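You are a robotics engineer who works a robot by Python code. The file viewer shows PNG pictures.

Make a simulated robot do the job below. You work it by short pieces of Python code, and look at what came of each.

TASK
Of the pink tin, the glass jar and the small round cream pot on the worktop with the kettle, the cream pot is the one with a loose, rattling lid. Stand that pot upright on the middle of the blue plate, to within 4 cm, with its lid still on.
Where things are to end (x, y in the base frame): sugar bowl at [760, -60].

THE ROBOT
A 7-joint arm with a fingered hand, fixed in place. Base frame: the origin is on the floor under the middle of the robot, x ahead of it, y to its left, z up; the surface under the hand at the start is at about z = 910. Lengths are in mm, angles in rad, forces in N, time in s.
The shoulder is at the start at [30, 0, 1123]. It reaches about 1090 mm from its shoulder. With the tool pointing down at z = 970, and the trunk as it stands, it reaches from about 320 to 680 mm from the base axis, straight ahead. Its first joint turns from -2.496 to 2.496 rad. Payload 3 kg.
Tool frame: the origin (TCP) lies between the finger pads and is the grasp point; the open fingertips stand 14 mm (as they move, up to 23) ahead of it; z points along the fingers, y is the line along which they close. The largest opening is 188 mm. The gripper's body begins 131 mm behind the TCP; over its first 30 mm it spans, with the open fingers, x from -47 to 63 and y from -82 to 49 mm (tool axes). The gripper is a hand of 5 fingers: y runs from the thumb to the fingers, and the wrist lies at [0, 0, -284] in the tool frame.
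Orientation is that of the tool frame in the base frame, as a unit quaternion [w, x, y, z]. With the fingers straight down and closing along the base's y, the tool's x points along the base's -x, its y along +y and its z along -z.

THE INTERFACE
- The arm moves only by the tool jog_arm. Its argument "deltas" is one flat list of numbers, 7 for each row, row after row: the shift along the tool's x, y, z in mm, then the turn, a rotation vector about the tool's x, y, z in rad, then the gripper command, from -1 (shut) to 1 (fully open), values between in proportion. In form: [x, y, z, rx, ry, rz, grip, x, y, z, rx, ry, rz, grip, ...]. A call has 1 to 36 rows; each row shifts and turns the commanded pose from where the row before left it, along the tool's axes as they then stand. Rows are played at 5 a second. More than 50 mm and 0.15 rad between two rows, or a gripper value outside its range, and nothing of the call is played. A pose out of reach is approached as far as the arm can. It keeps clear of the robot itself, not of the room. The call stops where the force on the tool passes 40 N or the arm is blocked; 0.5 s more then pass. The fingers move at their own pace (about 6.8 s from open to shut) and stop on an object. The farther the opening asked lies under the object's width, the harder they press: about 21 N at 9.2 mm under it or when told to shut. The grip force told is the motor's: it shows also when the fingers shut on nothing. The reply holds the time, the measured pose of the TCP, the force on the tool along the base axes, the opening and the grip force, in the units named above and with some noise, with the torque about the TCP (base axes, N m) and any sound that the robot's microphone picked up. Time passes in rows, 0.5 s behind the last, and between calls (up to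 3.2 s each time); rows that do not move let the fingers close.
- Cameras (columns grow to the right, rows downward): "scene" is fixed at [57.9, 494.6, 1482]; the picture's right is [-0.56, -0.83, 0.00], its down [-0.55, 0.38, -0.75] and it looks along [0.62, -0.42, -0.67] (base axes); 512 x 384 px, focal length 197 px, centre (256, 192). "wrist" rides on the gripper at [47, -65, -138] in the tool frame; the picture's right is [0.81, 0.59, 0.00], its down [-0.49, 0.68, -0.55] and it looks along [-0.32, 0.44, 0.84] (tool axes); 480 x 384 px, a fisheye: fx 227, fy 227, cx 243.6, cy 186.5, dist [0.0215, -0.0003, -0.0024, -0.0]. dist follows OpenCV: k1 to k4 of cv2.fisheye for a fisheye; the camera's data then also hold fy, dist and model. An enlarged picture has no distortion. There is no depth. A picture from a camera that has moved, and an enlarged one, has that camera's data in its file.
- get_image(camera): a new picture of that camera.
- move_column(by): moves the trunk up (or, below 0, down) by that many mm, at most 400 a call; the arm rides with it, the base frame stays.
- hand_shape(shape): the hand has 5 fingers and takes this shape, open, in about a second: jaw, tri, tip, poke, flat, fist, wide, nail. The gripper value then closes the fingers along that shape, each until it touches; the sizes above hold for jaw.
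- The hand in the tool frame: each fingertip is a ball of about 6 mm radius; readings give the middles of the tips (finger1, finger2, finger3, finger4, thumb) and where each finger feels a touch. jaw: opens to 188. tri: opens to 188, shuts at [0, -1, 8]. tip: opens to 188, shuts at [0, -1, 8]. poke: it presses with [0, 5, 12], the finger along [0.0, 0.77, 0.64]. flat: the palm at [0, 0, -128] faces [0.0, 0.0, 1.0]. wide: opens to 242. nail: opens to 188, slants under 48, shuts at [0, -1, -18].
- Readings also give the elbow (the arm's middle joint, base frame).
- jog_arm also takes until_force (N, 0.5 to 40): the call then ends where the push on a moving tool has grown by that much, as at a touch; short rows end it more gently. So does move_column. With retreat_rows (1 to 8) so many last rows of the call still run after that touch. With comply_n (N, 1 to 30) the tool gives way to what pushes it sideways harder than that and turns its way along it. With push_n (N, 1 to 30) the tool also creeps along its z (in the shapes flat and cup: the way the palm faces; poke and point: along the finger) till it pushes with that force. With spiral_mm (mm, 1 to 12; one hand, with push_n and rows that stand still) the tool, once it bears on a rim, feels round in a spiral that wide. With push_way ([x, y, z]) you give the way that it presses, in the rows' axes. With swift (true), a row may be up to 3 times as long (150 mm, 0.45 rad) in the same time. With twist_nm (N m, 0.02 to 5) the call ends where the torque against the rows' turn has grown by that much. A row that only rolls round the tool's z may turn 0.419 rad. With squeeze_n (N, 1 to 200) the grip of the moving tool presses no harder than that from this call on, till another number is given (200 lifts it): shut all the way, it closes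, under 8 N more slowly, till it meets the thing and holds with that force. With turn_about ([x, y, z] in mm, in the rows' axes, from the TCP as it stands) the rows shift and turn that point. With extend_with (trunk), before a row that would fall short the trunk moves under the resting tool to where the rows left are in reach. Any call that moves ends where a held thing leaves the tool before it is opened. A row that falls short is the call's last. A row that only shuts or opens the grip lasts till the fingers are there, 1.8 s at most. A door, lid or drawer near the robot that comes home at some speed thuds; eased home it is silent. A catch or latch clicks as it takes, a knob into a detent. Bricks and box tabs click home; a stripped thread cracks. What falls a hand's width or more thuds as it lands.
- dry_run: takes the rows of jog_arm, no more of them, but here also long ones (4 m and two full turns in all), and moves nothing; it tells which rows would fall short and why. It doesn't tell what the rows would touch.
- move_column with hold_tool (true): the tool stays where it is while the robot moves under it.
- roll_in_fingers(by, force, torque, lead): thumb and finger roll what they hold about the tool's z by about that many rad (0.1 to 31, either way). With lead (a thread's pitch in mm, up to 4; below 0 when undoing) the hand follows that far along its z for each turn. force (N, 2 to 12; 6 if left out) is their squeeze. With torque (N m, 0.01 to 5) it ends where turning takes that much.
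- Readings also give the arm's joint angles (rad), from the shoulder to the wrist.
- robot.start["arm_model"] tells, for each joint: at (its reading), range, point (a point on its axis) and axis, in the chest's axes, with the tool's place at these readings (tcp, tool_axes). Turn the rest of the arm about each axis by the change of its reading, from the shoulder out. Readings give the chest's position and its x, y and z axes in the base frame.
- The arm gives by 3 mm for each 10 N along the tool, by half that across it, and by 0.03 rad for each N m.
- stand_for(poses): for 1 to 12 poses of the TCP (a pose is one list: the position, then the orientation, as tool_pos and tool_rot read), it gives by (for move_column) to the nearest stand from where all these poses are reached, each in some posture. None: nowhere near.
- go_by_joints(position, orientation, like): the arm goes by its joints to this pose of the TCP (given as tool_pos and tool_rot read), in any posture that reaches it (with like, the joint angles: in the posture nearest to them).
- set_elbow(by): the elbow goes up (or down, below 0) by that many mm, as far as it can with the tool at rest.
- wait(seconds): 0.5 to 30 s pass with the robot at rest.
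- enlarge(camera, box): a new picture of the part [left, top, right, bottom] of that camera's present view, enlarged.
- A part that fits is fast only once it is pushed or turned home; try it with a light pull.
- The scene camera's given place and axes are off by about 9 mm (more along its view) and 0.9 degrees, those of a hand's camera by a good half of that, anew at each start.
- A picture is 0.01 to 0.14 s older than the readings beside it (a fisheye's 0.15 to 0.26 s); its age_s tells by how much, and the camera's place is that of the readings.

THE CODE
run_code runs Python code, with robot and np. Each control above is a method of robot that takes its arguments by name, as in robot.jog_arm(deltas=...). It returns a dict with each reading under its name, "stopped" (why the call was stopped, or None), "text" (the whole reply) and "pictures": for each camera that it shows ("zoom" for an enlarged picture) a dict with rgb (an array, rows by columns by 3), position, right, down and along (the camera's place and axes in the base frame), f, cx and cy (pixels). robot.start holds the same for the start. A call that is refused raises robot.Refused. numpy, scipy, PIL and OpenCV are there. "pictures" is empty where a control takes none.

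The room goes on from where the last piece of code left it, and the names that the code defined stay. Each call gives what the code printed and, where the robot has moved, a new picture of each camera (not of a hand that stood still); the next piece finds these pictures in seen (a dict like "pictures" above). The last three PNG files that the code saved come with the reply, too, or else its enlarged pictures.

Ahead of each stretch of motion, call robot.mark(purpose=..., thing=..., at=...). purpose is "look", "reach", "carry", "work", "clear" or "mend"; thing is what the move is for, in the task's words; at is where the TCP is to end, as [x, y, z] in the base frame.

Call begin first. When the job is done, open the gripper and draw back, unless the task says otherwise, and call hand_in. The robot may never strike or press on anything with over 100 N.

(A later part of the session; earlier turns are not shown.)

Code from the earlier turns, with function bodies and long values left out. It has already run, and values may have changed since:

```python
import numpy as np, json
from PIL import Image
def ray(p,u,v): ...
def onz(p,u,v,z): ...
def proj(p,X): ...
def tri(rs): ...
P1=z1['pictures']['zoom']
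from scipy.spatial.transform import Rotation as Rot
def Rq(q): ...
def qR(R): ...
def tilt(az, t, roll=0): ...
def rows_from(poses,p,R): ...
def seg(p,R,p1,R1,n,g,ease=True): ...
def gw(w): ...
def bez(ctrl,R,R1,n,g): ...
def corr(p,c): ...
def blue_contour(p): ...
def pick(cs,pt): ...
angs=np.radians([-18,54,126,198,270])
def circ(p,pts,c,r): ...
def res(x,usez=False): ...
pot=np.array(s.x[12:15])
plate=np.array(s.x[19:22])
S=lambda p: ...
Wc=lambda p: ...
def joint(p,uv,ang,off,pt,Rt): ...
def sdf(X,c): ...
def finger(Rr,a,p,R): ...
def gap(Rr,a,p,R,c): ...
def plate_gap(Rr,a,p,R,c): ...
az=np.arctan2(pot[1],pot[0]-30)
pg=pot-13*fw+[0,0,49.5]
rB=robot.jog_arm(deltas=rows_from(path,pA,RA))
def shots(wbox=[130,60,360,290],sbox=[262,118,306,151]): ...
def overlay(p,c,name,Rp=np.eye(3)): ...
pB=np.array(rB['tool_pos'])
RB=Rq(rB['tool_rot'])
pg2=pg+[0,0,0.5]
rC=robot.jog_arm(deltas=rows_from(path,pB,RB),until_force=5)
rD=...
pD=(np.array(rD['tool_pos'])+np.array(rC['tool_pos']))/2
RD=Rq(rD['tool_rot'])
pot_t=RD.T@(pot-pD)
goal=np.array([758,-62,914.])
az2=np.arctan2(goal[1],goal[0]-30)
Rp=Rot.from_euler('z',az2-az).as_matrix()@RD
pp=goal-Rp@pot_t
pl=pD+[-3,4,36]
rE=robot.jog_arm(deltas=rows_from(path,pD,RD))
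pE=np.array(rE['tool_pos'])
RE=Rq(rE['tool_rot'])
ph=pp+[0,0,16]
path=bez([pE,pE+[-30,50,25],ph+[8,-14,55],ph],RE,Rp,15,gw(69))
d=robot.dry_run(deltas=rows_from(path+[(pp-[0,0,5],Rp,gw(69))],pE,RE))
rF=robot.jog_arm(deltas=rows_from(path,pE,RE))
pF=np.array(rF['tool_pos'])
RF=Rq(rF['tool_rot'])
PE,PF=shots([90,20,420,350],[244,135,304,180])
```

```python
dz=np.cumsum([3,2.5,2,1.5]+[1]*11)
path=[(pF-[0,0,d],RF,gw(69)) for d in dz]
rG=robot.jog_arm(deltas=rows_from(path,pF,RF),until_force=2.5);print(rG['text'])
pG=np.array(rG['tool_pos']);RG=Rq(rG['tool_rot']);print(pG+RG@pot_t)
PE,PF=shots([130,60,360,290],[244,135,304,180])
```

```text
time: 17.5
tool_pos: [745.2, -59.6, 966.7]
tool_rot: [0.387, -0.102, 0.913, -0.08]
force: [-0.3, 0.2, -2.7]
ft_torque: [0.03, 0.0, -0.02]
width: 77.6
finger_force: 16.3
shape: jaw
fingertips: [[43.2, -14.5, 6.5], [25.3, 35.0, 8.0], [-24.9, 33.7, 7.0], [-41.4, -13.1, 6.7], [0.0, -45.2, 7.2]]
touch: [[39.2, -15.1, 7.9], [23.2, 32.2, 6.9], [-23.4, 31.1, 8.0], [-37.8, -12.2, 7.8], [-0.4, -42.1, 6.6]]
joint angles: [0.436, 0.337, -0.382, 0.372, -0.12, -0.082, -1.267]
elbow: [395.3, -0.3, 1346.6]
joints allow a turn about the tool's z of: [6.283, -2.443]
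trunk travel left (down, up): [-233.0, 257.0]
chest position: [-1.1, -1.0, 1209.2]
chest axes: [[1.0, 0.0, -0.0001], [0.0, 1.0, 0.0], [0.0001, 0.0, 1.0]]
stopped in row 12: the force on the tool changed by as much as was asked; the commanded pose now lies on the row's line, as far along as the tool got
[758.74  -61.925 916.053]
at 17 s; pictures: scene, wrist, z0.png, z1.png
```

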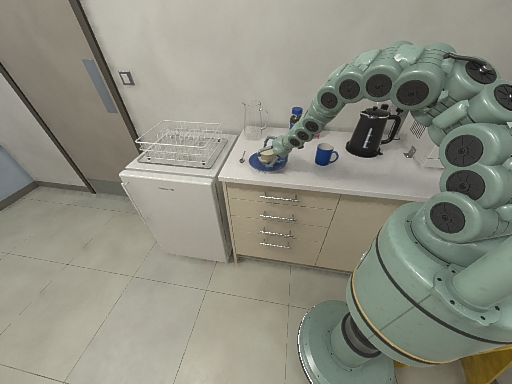

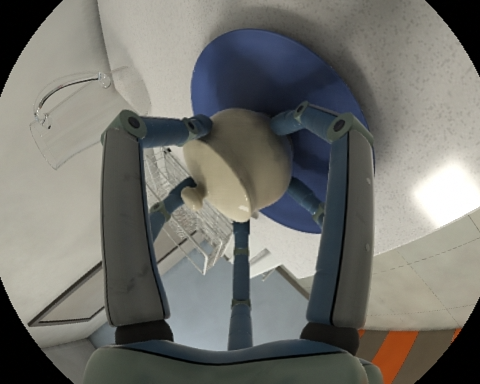

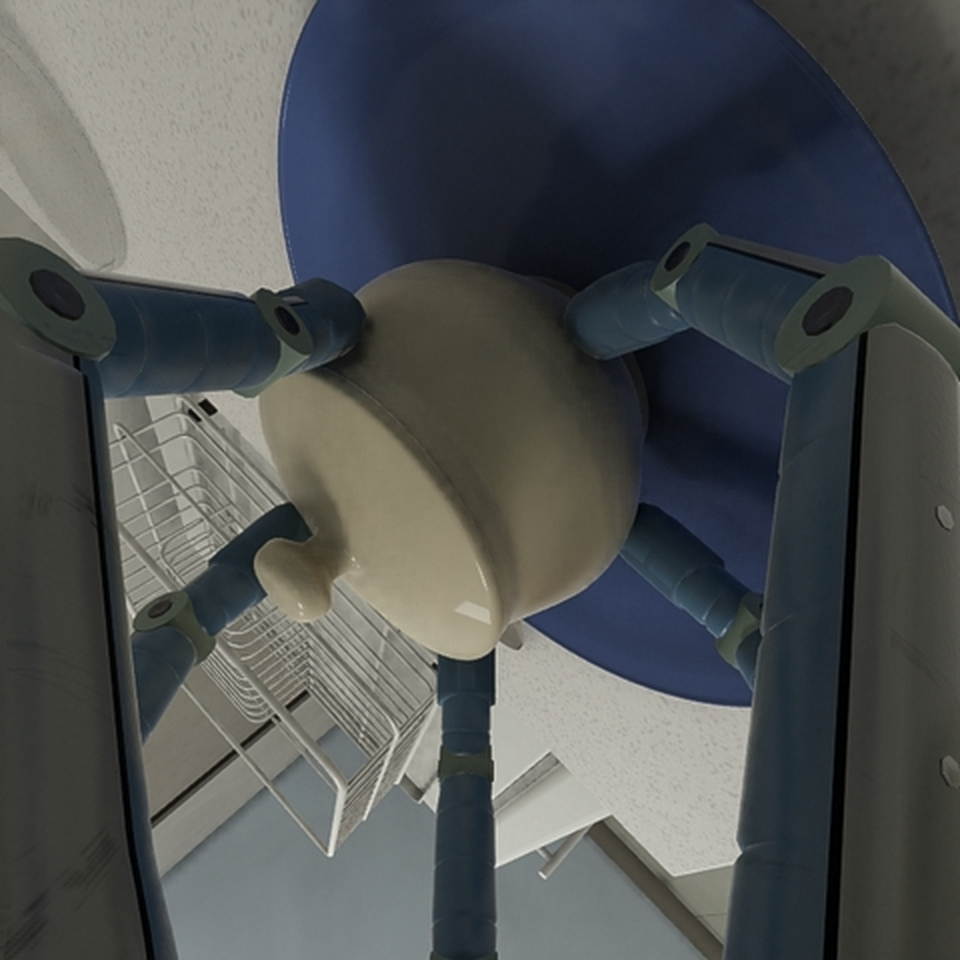

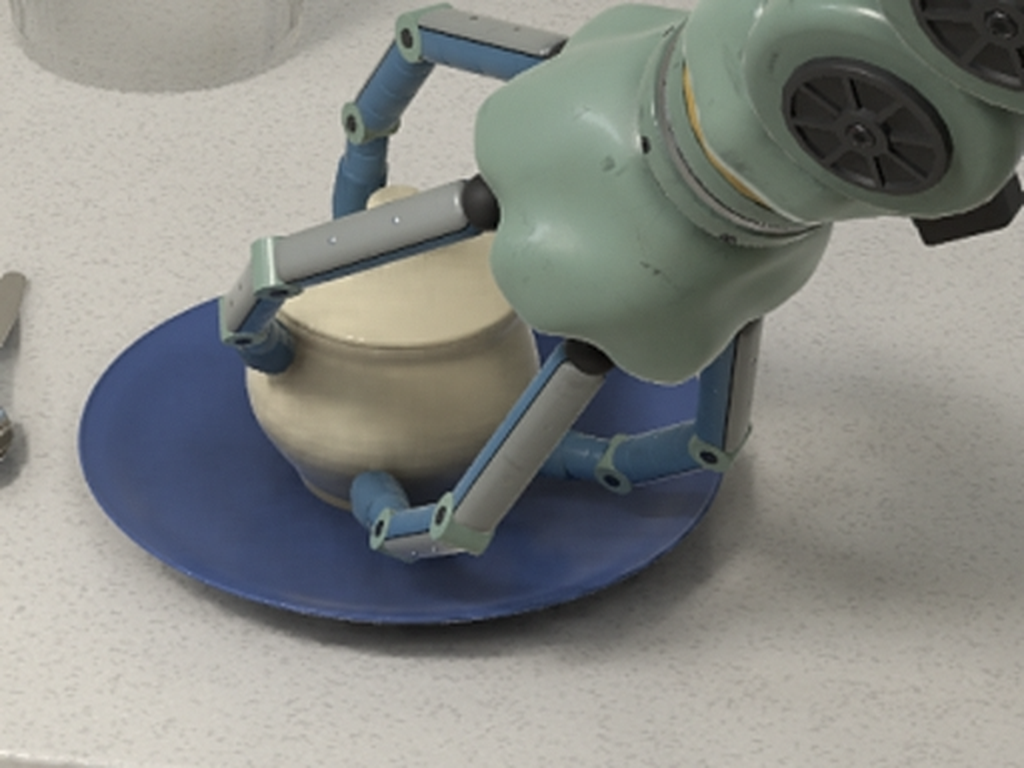

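```python
dn=list(RG.T@np.array([0,0,-1.2]))
rH=robot.jog_arm(deltas=[float(x) for x in dn]+[0,0,0,gw(69)]+[0,0,0,0,0,0,gw(69)]*3);print(rH['text'])
pH=np.array(rH['tool_pos']);RH=Rq(rH['tool_rot']);cH=pH+RH@pot_t;print(cH)
pc=np.array([plate[0],plate[1],cH[2]])
for Rr in (44,50,55,58):
    print(Rr,[round(plate_gap(Rr,a,pH,RH,pc),1).item() for a in angs[:2]],[round(gap(Rr,a,pH,RH,cH)[0],1).item() for a in angs])
```

```text
time: 18.8
tool_pos: [745.3, -59.6, 966.5]
tool_rot: [0.388, -0.101, 0.913, -0.08]
force: [0.5, 0.0, -0.7]
mean force: [-0.49, -0.1, -0.98]
ft_torque: [0.0, -0.04, 0.04]
width: 77.9
finger_force: 16.0
shape: jaw
fingertips: [[43.2, -14.5, 6.5], [25.3, 35.0, 8.0], [-24.9, 33.7, 7.0], [-41.4, -13.1, 6.7], [0.0, -45.2, 7.2]]
touch: [[39.2, -13.3, 7.9], [23.3, 32.0, 7.1], [-23.2, 30.7, 7.5], [-38.1, -12.7, 7.5], [-0.4, -42.1, 7.1]]
joint angles: [0.438, 0.337, -0.386, 0.372, -0.117, -0.082, -1.267]
elbow: [396.9, 0.5, 1349.2]
joints allow a turn about the tool's z of: [6.283, -2.443]
trunk travel left (down, up): [-233.0, 257.0]
chest position: [-1.2, -1.0, 1209.2]
chest axes: [[1.0, 0.0, 0.0], [0.0, 1.0, 0.0], [0.0, 0.0, 1.0]]
[758.937 -61.898 915.878]
44 [13.5, 12.8] [-5.7, -4.6, -1.0, -2.2, -2.9]
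50 [10.0, 10.0] [0.3, 1.3, 4.7, 3.2, 2.7]
55 [7.0, 7.1] [5.2, 6.3, 9.1, 7.7, 7.1]
58 [5.3, 4.8] [8.2, 9.3, 11.9, 10.3, 9.9]
at 19 s; pictures: scene, wrist
```

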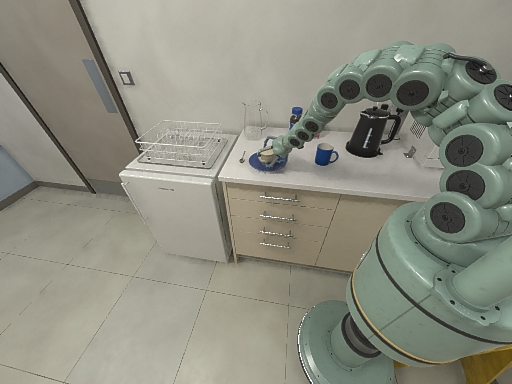

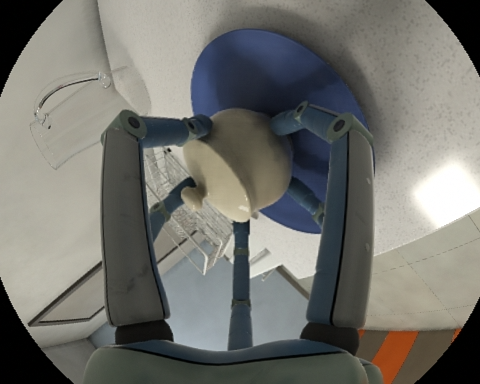

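```python
pend=pH-150*RH[:,2]+[0,0,25]
robot.mark(purpose='clear',thing='cream pot',at=[float(x) for x in pend])
rI=robot.jog_arm(deltas=sum([[0,0,0,0,0,0,gw(w)] for w in (78,86,94,102)],[]));print(rI['text'])
if rI['stopped'] is None and rI['width']>98 and not any(t for t in (rI.get('touch') or [])):
    path=seg(pH,RH,pend,RH,11,0)
    ws=[104,108,113,118]+[120]*7
    path=[(p,R,gw(w)) for (p,R,_),w in zip(path,ws)]
    mg=min(gap(57,a,p,R,cH)[0] for p,R,_ in seg(pH,RH,pend,RH,60,0) for a in angs);print(mg)
    assert mg>4
    rJ=robot.jog_arm(deltas=rows_from(path,pH,RH));print(rJ['text'])
PE,PF=shots([130,10,360,240],[244,135,304,180])
```

```text
time: 20.6
tool_pos: [745.4, -60.0, 965.7]
tool_rot: [0.386, -0.103, 0.913, -0.079]
force: [-0.4, 0.5, 0.3]
mean force: [-0.29, 0.12, 0.28]
ft_torque: [-0.03, -0.02, -0.02]
width: 100.1
finger_force: 0.0
shape: jaw
fingertips: [[54.8, -16.6, 7.2], [32.6, 45.7, 6.9], [-32.4, 46.2, 6.4], [-53.7, -17.9, 7.3], [-0.8, -56.2, 7.4]]
joint angles: [0.442, 0.339, -0.387, 0.37, -0.113, -0.082, -1.269]
elbow: [397.4, 0.6, 1348.2]
joints allow a turn about the tool's z of: [6.283, -2.443]
trunk travel left (down, up): [-233.0, 257.0]
chest position: [-1.2, -1.0, 1209.2]
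chest axes: [[1.0, 0.0, 0.0], [0.0, 1.0, 0.0], [0.0, 0.0, 1.0]]
7.216231200457965
time: 23.3
tool_pos: [636.8, -49.1, 1094.6]
tool_rot: [0.387, -0.103, 0.913, -0.08]
force: [-0.1, -0.5, -0.2]
ft_torque: [-0.01, -0.01, 0.0]
width: 115.6
finger_force: 0.0
shape: jaw
fingertips: [[62.7, -19.7, 8.2], [38.0, 52.6, 7.0], [-39.0, 53.2, 7.0], [-63.4, -19.9, 7.6], [-0.3, -65.8, 6.6]]
joint angles: [0.143, 0.154, -0.194, 0.545, -0.407, -0.124, -1.166]
elbow: [304.6, 24.0, 1481.9]
joints allow a turn about the tool's z of: [6.283, -2.793]
trunk travel left (down, up): [-233.0, 257.0]
chest position: [-1.3, -0.9, 1209.2]
chest axes: [[1.0, 0.0, 0.0001], [0.0, 1.0, -0.0001], [-0.0001, 0.0001, 1.0]]
at 23 s; pictures: scene, wrist, z0.png, z1.png
```

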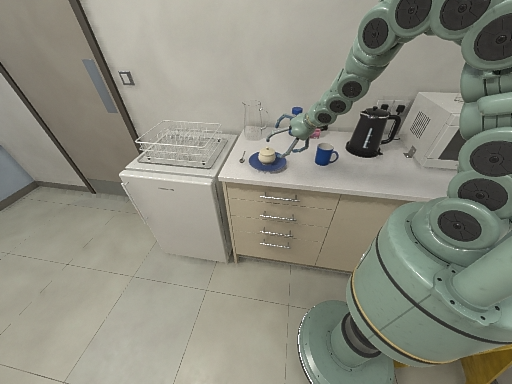

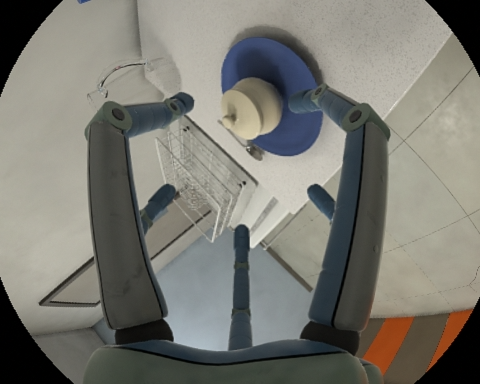

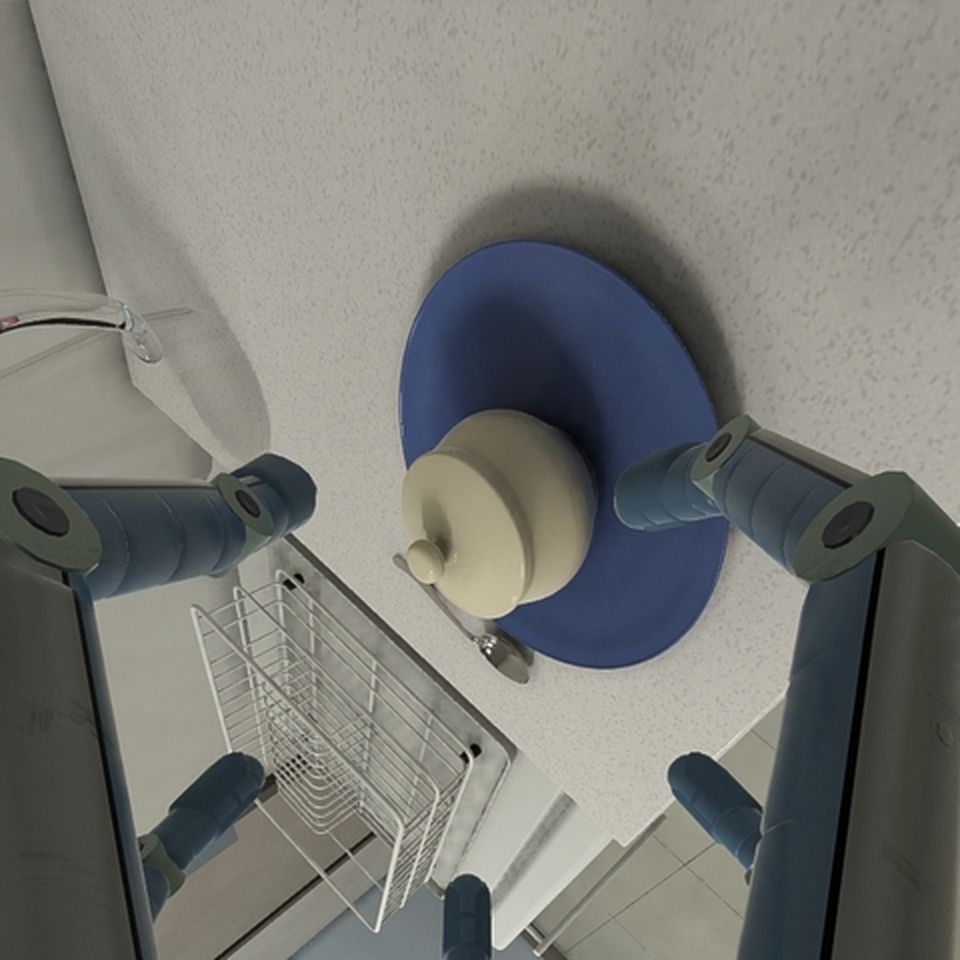

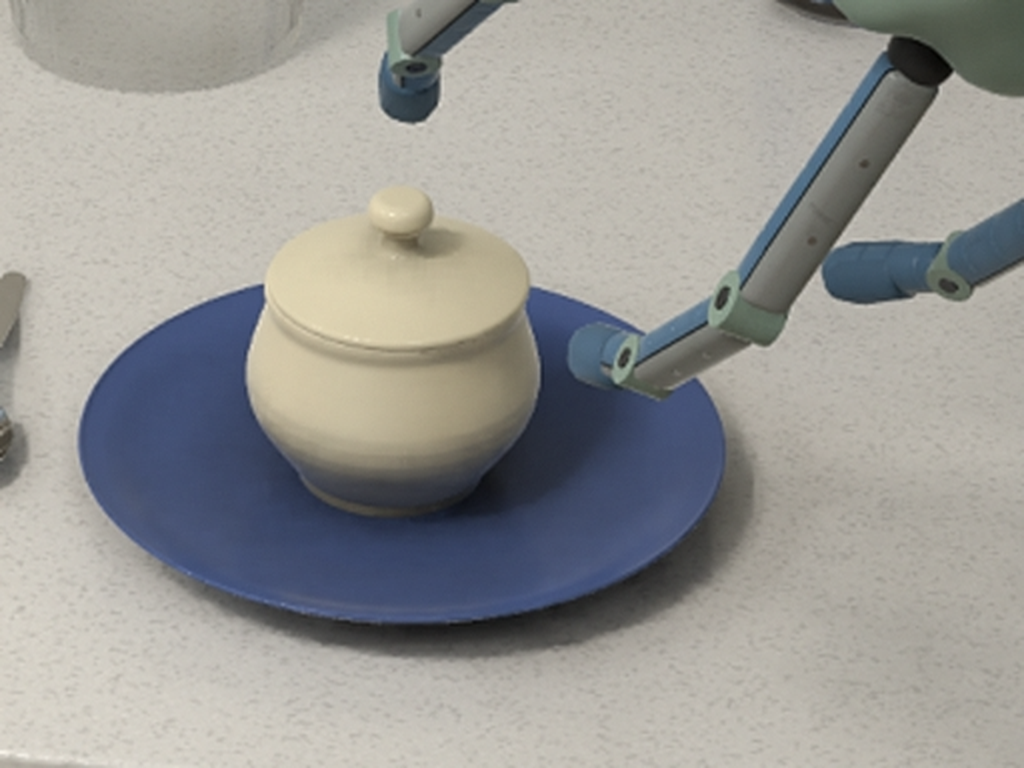

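```python
K,e=tri([ray(Wc(PE),425/2,561/2),ray(S(PF),401/2,212/2)]);print(K,e,np.linalg.norm(K[:2]-plate[:2]),np.linalg.norm(K[:2]-[760,-60]))
zz=robot.enlarge(camera='scene',box=[230,95,350,185])['pictures']['zoom']
Image.fromarray(np.hstack([P1['rgb'],zz['rgb']])).save('cmp.png')
```

```text
[ 756.062  -61.891 1005.855] [np.float64(0.3768200678601568), np.float64(0.3768200678600694)] 2.2427299640078346 4.368240393077718
at 23 s; pictures: cmp.png
```

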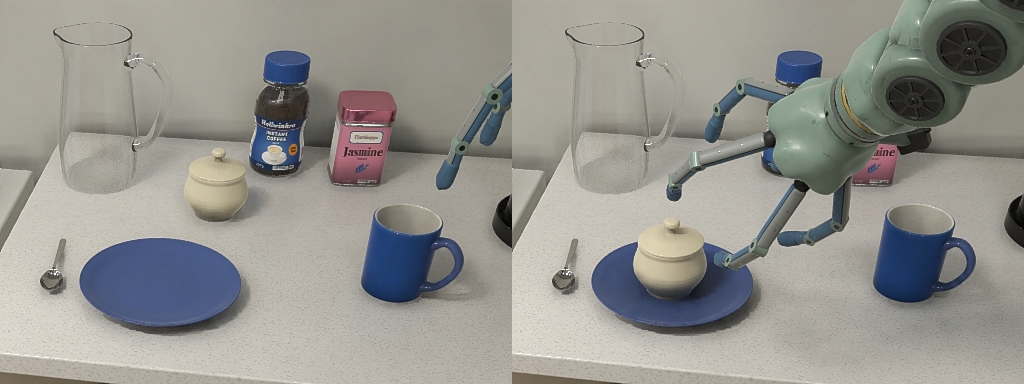

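Request:
hand_in()

```text
Handed in.
```

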